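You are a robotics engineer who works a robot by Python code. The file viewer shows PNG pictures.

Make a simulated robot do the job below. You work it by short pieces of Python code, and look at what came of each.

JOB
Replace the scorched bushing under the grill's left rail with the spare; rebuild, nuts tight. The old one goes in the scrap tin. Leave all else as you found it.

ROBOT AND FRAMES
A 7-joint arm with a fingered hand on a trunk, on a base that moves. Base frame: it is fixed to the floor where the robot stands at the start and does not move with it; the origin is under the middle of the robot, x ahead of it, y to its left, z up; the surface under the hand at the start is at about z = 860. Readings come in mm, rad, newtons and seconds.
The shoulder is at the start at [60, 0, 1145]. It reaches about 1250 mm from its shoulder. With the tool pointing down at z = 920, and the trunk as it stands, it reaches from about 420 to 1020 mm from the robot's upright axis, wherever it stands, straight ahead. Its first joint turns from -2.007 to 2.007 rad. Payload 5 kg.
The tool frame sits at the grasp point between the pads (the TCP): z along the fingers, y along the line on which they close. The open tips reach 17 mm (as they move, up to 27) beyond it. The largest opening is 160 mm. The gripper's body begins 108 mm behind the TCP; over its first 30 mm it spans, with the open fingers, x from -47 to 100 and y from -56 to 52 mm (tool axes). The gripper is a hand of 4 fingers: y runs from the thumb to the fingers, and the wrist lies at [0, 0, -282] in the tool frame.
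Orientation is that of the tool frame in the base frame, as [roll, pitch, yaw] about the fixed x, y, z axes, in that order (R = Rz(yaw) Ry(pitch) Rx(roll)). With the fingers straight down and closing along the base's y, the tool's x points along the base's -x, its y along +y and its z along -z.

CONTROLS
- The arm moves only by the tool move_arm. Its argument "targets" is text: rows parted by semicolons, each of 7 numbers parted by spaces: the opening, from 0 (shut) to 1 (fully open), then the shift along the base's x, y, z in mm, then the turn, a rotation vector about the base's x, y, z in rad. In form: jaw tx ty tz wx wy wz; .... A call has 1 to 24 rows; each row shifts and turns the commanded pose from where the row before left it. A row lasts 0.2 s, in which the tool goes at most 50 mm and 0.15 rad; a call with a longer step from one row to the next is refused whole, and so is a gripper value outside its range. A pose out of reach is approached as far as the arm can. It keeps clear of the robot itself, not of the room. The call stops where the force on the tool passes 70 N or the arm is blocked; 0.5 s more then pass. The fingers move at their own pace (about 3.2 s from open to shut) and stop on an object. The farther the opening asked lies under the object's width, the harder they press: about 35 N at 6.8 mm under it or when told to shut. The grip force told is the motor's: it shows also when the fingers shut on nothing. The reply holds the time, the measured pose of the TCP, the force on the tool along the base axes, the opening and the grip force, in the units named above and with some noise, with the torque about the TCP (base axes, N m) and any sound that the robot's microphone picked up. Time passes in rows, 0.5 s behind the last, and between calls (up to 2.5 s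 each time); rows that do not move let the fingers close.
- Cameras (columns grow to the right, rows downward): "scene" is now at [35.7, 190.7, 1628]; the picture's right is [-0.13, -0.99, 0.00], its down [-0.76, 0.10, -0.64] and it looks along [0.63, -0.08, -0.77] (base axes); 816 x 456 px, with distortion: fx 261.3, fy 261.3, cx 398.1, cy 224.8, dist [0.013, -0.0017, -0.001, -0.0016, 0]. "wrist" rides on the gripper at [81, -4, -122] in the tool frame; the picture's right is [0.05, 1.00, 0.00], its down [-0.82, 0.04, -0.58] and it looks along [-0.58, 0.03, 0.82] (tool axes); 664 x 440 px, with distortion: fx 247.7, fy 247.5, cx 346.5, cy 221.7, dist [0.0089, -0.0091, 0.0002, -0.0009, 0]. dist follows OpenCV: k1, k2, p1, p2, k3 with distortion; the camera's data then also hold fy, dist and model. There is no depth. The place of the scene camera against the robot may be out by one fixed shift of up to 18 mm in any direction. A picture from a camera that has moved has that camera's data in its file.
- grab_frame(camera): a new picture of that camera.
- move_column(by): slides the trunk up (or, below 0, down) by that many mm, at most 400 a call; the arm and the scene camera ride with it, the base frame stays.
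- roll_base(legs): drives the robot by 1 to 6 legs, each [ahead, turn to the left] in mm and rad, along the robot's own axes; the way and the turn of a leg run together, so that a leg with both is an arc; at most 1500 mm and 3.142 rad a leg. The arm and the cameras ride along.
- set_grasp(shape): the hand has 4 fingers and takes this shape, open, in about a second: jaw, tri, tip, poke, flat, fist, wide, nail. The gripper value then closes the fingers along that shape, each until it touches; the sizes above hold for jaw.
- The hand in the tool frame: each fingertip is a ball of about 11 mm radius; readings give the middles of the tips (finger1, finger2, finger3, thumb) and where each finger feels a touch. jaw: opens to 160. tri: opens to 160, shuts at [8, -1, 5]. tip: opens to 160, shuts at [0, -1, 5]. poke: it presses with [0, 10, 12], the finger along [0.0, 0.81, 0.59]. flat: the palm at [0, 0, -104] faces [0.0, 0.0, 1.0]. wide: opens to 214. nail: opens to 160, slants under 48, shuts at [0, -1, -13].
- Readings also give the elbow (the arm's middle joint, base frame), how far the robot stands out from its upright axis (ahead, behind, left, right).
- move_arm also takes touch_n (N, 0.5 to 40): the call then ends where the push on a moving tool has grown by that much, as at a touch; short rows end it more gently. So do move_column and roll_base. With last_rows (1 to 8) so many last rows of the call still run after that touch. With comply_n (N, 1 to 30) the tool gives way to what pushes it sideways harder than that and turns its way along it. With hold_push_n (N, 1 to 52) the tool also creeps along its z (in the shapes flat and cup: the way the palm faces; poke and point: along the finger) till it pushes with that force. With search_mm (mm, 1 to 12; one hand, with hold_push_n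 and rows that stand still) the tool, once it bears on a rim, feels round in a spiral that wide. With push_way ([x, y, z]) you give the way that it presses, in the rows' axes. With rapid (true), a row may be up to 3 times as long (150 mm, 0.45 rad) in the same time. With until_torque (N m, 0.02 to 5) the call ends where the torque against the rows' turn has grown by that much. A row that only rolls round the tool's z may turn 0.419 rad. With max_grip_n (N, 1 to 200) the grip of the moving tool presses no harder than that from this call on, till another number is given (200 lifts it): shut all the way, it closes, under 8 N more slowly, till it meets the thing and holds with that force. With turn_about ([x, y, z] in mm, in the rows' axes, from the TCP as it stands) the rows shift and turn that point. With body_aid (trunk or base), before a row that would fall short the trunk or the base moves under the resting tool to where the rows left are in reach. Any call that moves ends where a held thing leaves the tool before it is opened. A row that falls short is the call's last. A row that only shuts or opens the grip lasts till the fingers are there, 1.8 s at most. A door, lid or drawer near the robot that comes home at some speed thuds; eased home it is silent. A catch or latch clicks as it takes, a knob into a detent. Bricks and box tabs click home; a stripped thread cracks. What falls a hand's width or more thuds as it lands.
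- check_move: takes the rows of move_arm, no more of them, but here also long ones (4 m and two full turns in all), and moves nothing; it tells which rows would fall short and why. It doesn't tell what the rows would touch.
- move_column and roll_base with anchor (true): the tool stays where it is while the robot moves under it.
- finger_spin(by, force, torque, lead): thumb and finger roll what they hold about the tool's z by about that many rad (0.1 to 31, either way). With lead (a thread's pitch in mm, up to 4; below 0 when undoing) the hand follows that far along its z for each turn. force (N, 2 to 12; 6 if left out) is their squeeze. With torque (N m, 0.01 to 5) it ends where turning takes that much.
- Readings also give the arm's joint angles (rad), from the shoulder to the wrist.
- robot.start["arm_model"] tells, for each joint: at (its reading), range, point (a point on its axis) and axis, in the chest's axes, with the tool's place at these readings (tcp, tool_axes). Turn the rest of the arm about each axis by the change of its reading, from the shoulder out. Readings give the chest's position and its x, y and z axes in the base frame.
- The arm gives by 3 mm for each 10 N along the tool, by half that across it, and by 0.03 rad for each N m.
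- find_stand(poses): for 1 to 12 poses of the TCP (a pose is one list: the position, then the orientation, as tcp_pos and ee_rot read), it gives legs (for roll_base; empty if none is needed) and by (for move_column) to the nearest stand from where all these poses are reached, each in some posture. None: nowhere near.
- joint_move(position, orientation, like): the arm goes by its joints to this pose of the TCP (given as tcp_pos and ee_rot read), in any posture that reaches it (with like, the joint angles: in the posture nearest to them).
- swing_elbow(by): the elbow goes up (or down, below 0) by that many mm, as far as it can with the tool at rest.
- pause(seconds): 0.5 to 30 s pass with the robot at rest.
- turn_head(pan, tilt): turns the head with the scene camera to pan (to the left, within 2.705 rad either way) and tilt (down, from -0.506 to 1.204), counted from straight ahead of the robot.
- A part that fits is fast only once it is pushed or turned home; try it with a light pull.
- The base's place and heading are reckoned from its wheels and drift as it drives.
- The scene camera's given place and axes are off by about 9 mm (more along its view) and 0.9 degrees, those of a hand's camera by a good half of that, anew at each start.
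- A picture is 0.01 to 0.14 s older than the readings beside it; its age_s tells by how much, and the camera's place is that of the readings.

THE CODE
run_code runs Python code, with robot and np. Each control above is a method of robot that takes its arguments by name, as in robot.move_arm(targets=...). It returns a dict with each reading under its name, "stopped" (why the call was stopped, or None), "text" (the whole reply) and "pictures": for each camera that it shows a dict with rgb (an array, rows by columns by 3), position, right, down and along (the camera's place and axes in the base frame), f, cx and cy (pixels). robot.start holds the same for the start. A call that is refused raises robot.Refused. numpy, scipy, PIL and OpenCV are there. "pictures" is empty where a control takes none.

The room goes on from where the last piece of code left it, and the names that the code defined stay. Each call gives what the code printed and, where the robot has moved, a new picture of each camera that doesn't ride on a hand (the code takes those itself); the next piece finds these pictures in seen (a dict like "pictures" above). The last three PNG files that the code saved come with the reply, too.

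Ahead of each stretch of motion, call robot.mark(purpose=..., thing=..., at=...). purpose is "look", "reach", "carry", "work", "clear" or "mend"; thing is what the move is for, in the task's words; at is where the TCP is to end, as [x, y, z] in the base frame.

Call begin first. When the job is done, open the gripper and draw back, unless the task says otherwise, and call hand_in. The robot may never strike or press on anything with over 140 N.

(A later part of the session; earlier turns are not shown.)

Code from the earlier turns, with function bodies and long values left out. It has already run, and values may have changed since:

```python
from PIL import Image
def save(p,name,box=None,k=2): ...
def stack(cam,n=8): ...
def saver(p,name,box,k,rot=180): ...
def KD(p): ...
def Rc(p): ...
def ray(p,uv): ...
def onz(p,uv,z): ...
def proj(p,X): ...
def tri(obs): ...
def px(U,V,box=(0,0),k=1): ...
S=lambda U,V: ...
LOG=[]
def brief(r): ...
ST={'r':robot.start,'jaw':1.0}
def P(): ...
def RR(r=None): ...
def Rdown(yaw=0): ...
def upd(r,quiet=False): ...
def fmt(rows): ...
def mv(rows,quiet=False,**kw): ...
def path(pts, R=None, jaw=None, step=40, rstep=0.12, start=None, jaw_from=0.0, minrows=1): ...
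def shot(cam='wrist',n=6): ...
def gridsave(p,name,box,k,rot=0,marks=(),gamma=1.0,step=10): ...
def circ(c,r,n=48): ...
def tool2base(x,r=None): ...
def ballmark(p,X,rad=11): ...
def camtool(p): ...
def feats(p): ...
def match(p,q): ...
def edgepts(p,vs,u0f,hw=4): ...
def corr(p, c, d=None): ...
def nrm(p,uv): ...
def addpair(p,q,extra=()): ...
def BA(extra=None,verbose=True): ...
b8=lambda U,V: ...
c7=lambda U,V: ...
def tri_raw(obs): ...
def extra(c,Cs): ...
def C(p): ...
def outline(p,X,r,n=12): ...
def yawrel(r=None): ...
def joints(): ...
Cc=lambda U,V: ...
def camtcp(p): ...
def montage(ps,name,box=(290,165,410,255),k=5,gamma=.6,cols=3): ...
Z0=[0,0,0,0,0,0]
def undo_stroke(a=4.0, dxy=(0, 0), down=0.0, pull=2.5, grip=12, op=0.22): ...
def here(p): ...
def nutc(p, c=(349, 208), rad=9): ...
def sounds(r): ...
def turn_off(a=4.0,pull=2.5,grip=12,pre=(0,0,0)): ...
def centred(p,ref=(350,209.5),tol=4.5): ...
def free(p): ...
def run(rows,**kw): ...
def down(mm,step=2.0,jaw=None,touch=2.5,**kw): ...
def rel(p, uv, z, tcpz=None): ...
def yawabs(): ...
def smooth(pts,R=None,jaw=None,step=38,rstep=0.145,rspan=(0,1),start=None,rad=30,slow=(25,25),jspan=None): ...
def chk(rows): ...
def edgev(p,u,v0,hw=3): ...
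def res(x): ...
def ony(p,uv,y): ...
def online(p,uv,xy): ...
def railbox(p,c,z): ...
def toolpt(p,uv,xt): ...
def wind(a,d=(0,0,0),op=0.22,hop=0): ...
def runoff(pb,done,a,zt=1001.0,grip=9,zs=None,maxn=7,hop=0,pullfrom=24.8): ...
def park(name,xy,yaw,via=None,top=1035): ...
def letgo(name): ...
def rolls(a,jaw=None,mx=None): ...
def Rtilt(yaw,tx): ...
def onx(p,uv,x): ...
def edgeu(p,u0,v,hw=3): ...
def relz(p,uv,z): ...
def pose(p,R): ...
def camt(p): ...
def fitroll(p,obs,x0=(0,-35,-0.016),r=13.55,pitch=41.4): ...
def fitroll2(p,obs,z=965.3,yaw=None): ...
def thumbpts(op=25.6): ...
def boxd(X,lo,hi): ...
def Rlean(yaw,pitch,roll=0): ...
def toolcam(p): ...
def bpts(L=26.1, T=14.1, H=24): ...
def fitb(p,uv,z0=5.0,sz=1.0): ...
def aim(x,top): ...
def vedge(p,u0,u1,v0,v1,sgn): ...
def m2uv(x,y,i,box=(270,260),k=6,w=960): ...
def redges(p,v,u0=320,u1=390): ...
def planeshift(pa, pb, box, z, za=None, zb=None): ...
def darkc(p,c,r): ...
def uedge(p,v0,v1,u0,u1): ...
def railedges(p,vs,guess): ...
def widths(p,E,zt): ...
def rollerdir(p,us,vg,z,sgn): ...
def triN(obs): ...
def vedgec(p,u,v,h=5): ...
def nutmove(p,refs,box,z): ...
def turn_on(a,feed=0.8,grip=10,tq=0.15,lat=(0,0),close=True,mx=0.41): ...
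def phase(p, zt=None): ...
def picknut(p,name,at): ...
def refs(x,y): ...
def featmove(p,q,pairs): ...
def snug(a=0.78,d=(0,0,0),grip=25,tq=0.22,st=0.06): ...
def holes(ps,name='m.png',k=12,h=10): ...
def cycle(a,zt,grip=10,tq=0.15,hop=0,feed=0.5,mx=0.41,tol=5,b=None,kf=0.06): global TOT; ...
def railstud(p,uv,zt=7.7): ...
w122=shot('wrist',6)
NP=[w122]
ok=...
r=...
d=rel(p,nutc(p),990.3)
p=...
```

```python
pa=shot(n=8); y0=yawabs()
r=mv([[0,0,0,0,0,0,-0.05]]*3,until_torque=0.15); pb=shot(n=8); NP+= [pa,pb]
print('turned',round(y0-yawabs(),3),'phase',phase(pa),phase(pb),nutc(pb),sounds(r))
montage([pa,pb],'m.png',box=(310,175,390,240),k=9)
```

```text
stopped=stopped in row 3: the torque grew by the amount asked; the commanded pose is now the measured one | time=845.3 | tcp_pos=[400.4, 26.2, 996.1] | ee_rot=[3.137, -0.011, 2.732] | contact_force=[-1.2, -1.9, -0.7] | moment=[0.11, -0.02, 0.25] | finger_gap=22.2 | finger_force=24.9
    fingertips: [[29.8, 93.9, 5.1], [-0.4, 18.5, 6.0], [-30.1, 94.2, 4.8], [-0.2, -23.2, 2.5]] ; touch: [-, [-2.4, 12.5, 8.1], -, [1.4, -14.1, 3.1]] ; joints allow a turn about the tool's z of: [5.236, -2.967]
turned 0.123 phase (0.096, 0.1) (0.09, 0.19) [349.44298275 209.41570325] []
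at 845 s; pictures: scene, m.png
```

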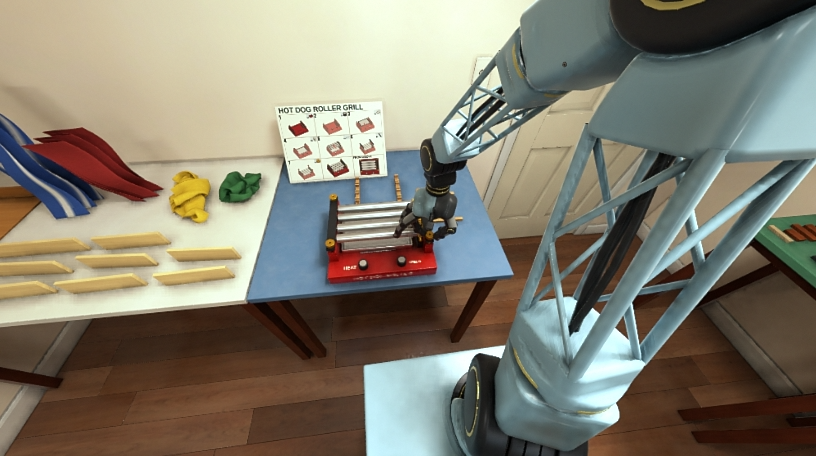

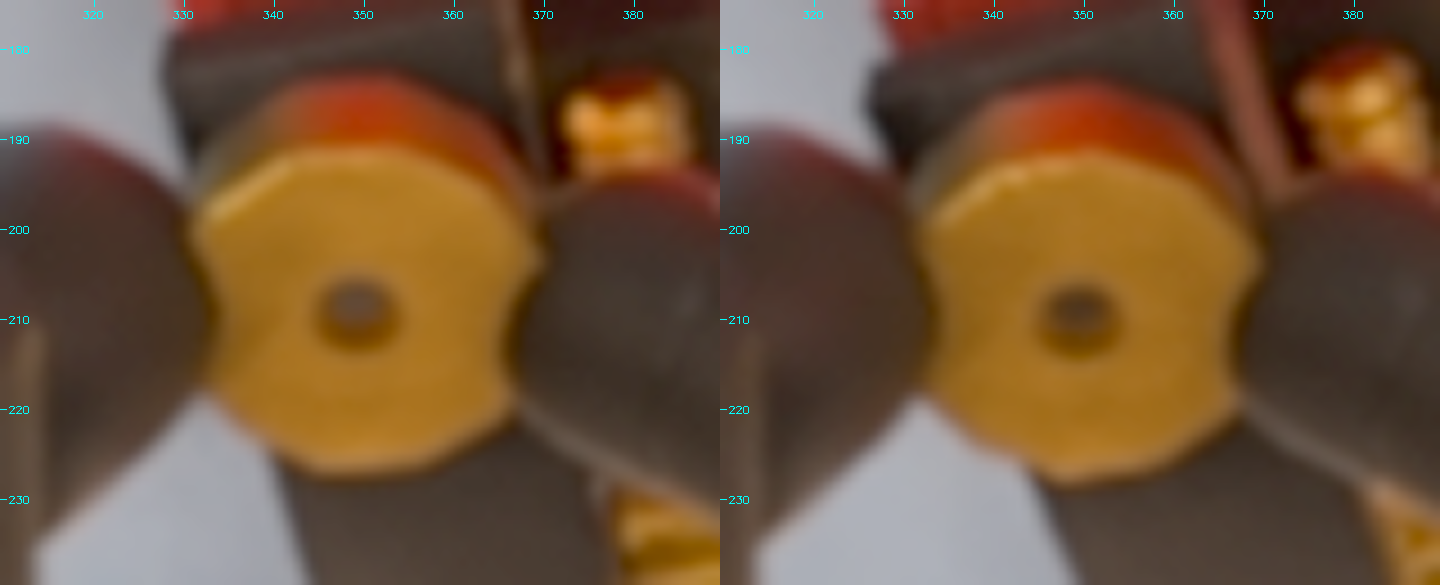

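```python
print(P(), yawabs())
```

```text
[400.4  26.2 996.1] -0.40959265358979297
at 845 s; pictures: none, as the robot has not moved
```

```python
robot.mark(purpose='clear',thing='front right nut',at=[330,-60,1130])
rows=[[0.2,*Z0],[0.2,0,0,7,0,0,0],[0.22,0,0,14,0,0,0]]
p1=P()+np.array([0,0,21.])
j0=ST['jaw']; ST['jaw']=0.22
rest=smooth([[400,26,1070],[330,-60,1130]],jaw=1.0,start=p1,jspan=0.2)
ST['jaw']=j0
ok=chk(rows+rest)
if ok:
    r=run(rows+rest)
    print(sounds(r))
    ps=shot('scene'); pw=shot('wrist')
    save(ps,'fin_scene.png',None,2); save(pw,'fin_wrist.png',None,2)
```

```text
10 rows: every row is in reach
stopped=None | time=849.2 | tcp_pos=[329.1, -61.3, 1128.4] | ee_rot=[3.137, -0.009, 2.722] | contact_force=[-0.3, -0.4, 0.3] | moment=[-0.04, 0.04, -0.01] | finger_gap=159.8 | finger_force=0.0
    fingertips: [[30.4, 125.0, -14.7], [-0.2, 90.1, 6.5], [-29.3, 124.5, -14.7], [-1.2, -93.5, 3.8]] ; joints allow a turn about the tool's z of: [4.712, -1.571]
[]
at 849 s; pictures: scene, fin_scene.png, fin_wrist.png
```

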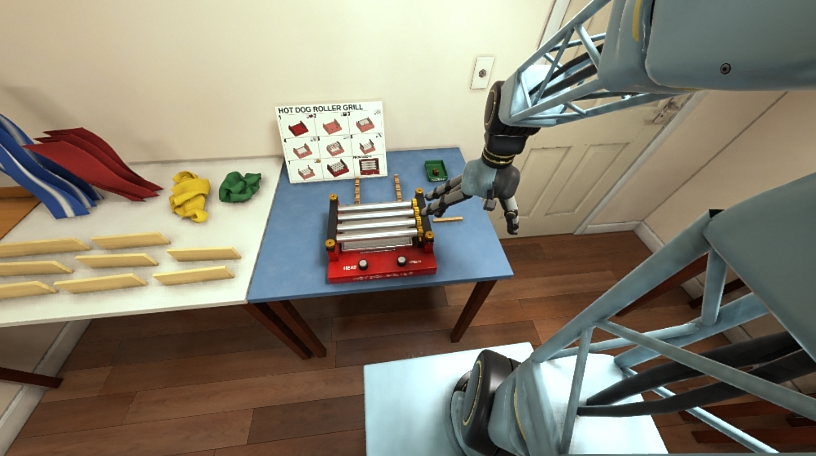

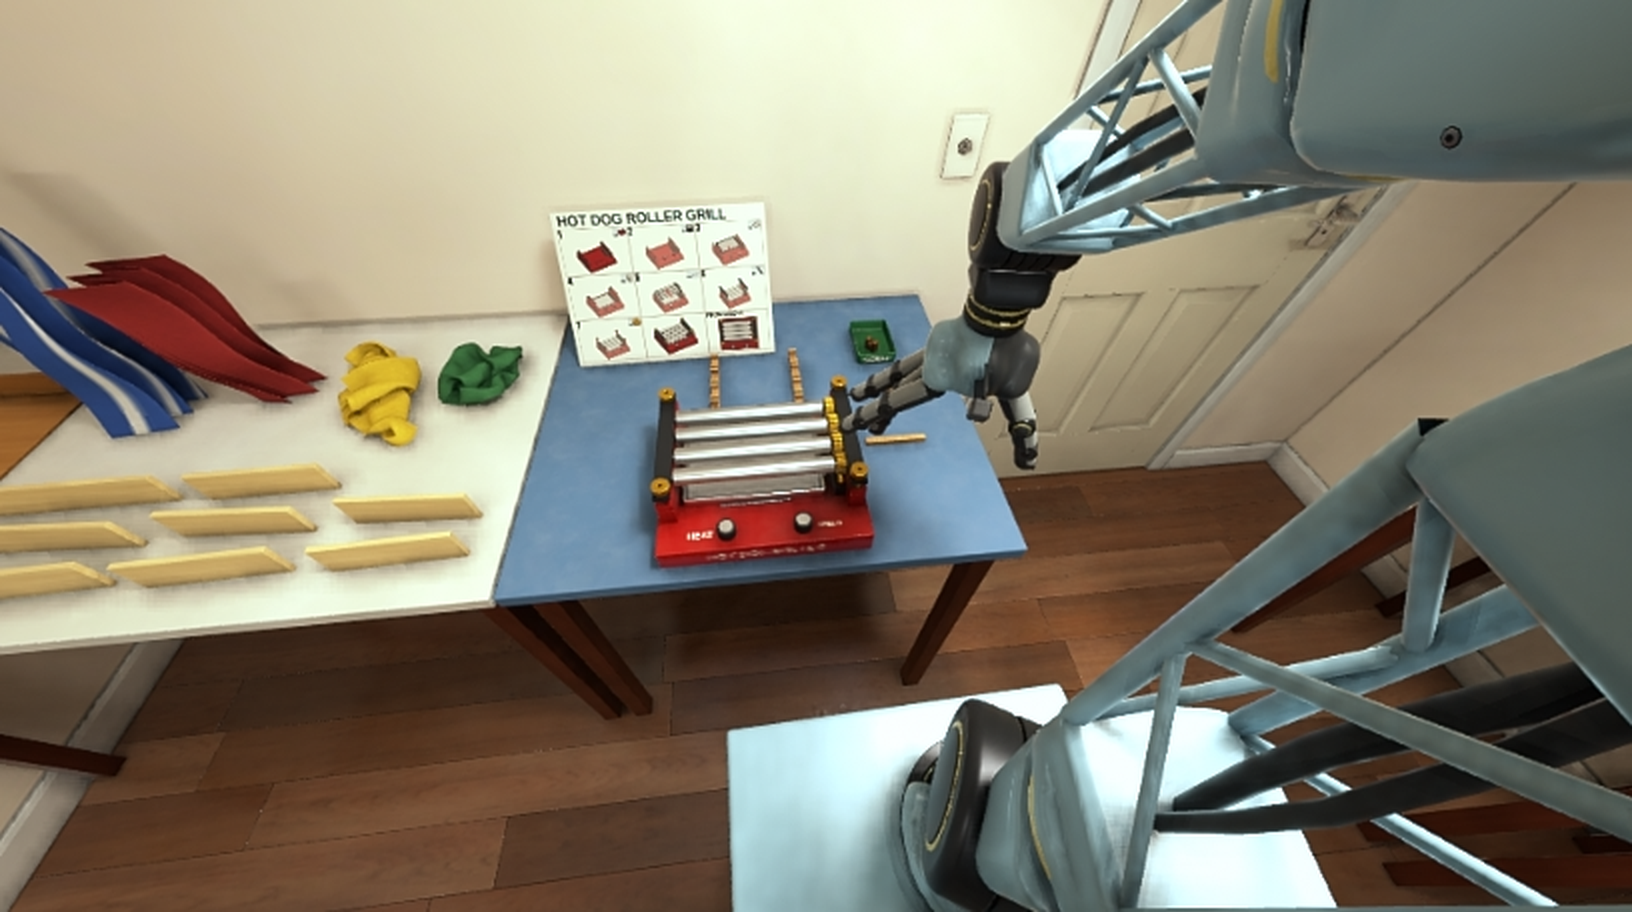

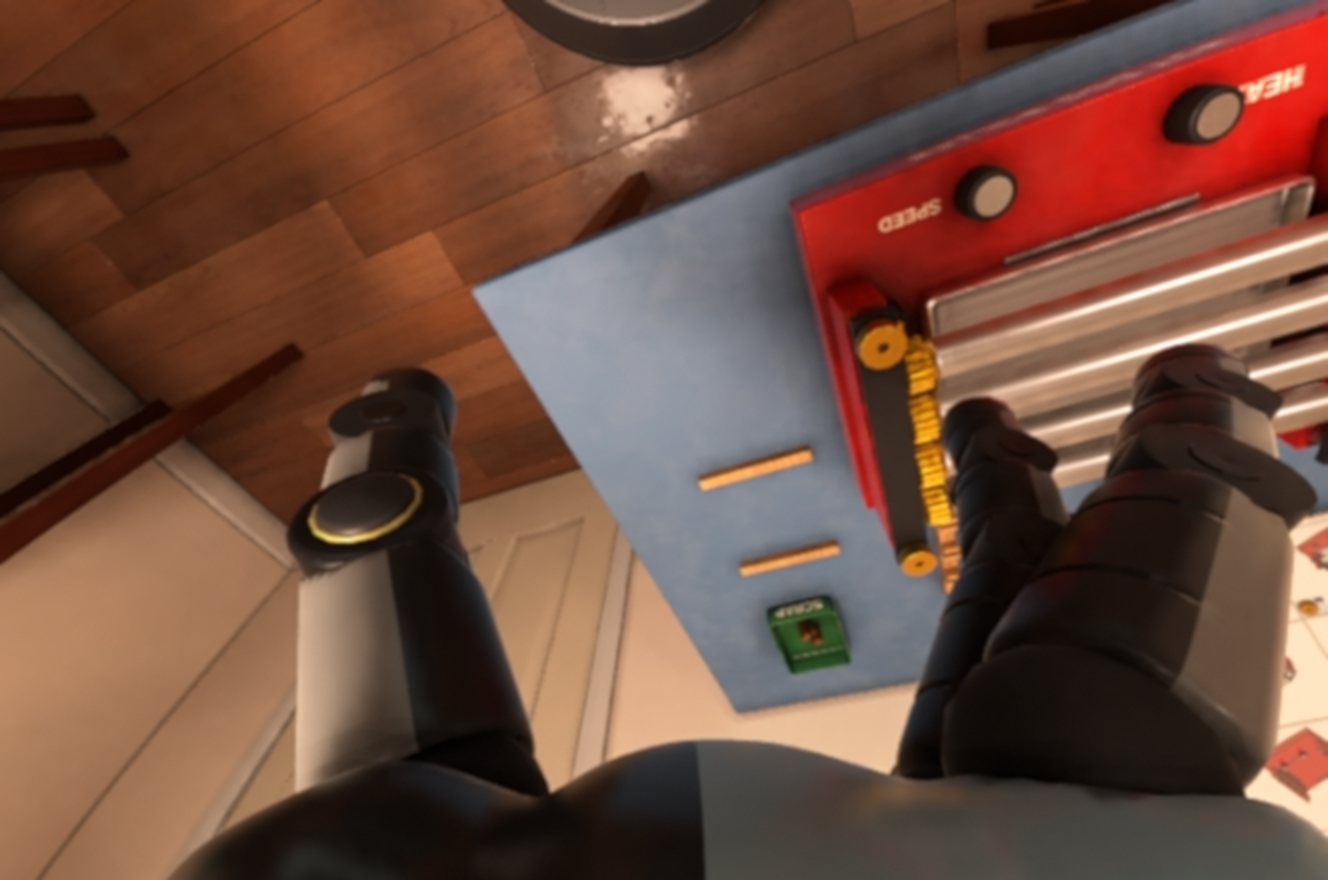

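```python
ps=shot('scene',n=10)
save(ps,'fin_zoom.png',(290,140,490,300),6)
s0=robot.start['pictures']['scene']
print(s0['position'],s0['along'],ps['position'],ps['along'])
save(s0['rgb'],'start_scene.png',None,2)
pw=shot('wrist',n=10)
save(pw,'fin_wrist_zoom.png',(330,80,560,360),4)
```

```text
[  35.7  190.7 1628. ] [ 0.6339 -0.0844 -0.7688] [ -82.5  190.7 1630. ] [ 0.6344 -0.0795 -0.7689]
at 849 s; pictures: fin_zoom.png, start_scene.png, fin_wrist_zoom.png
```

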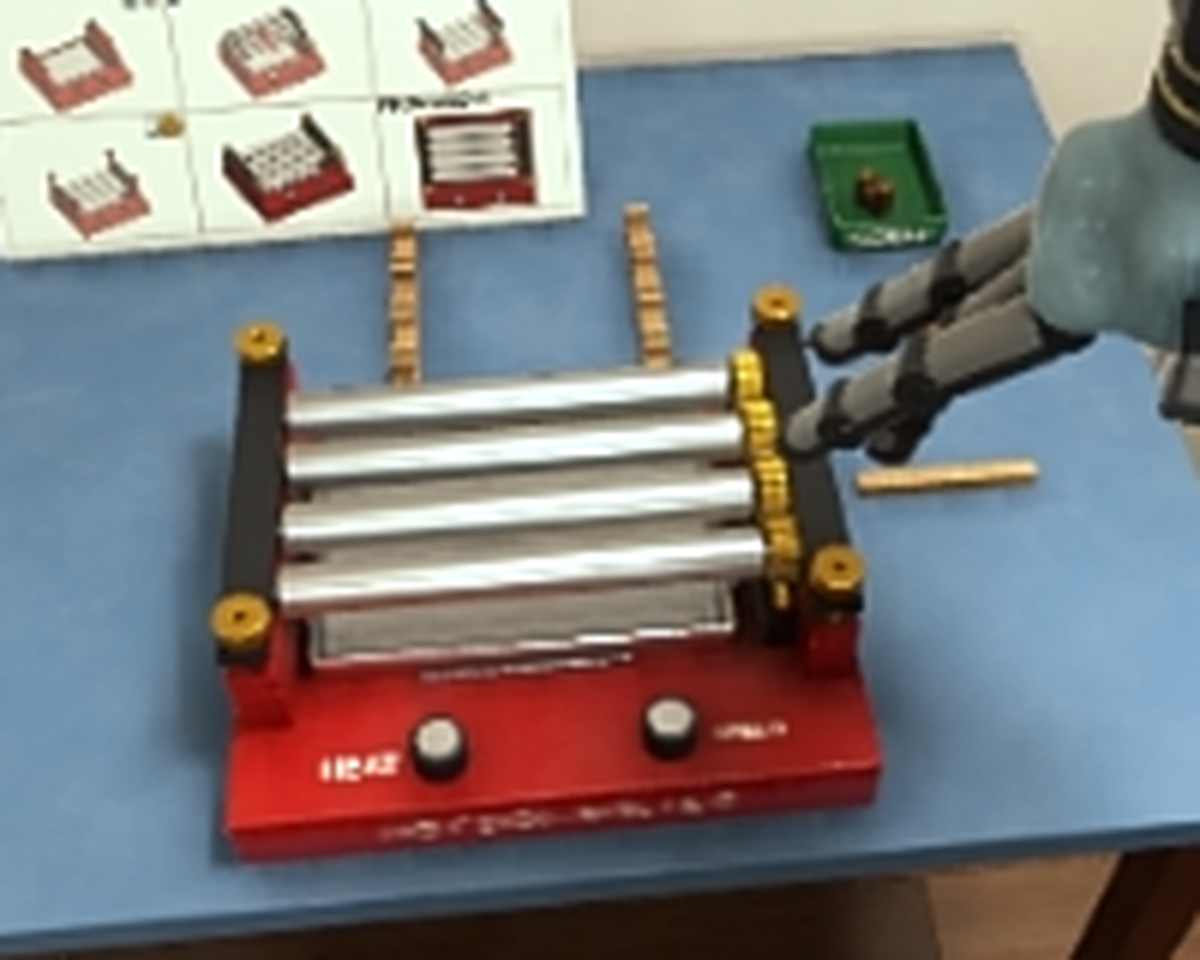

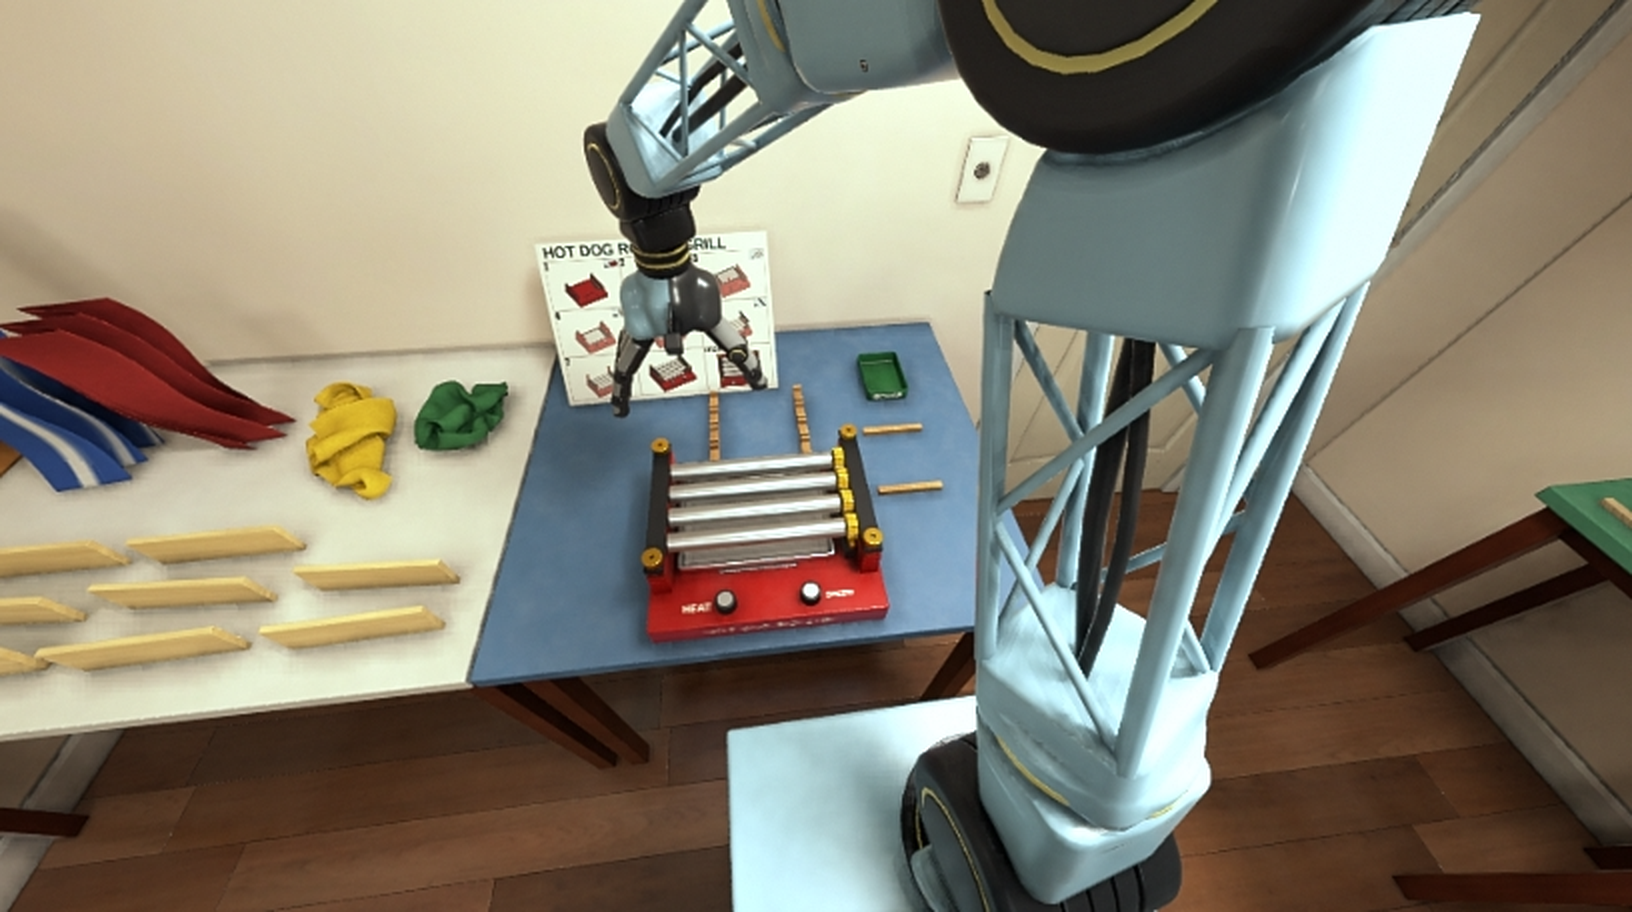

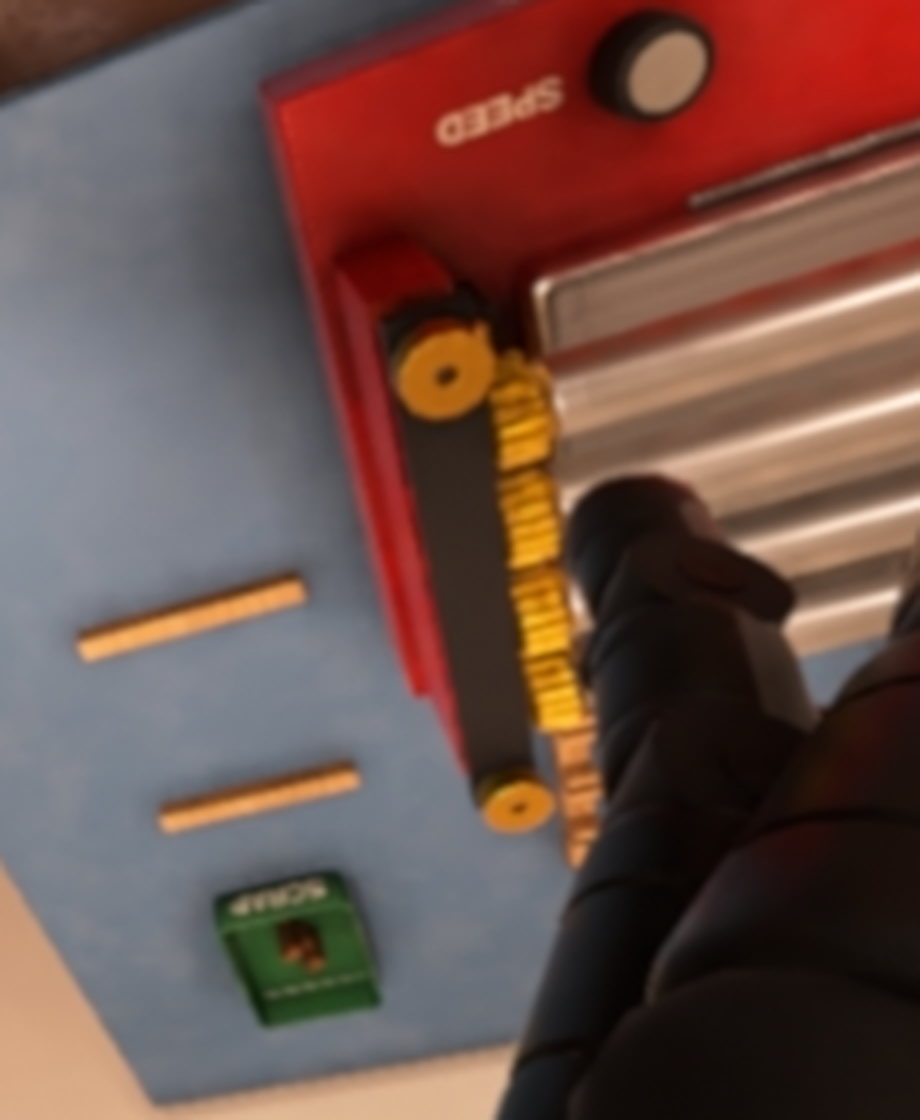

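Request:
hand_in()

```text
Handed in.
```

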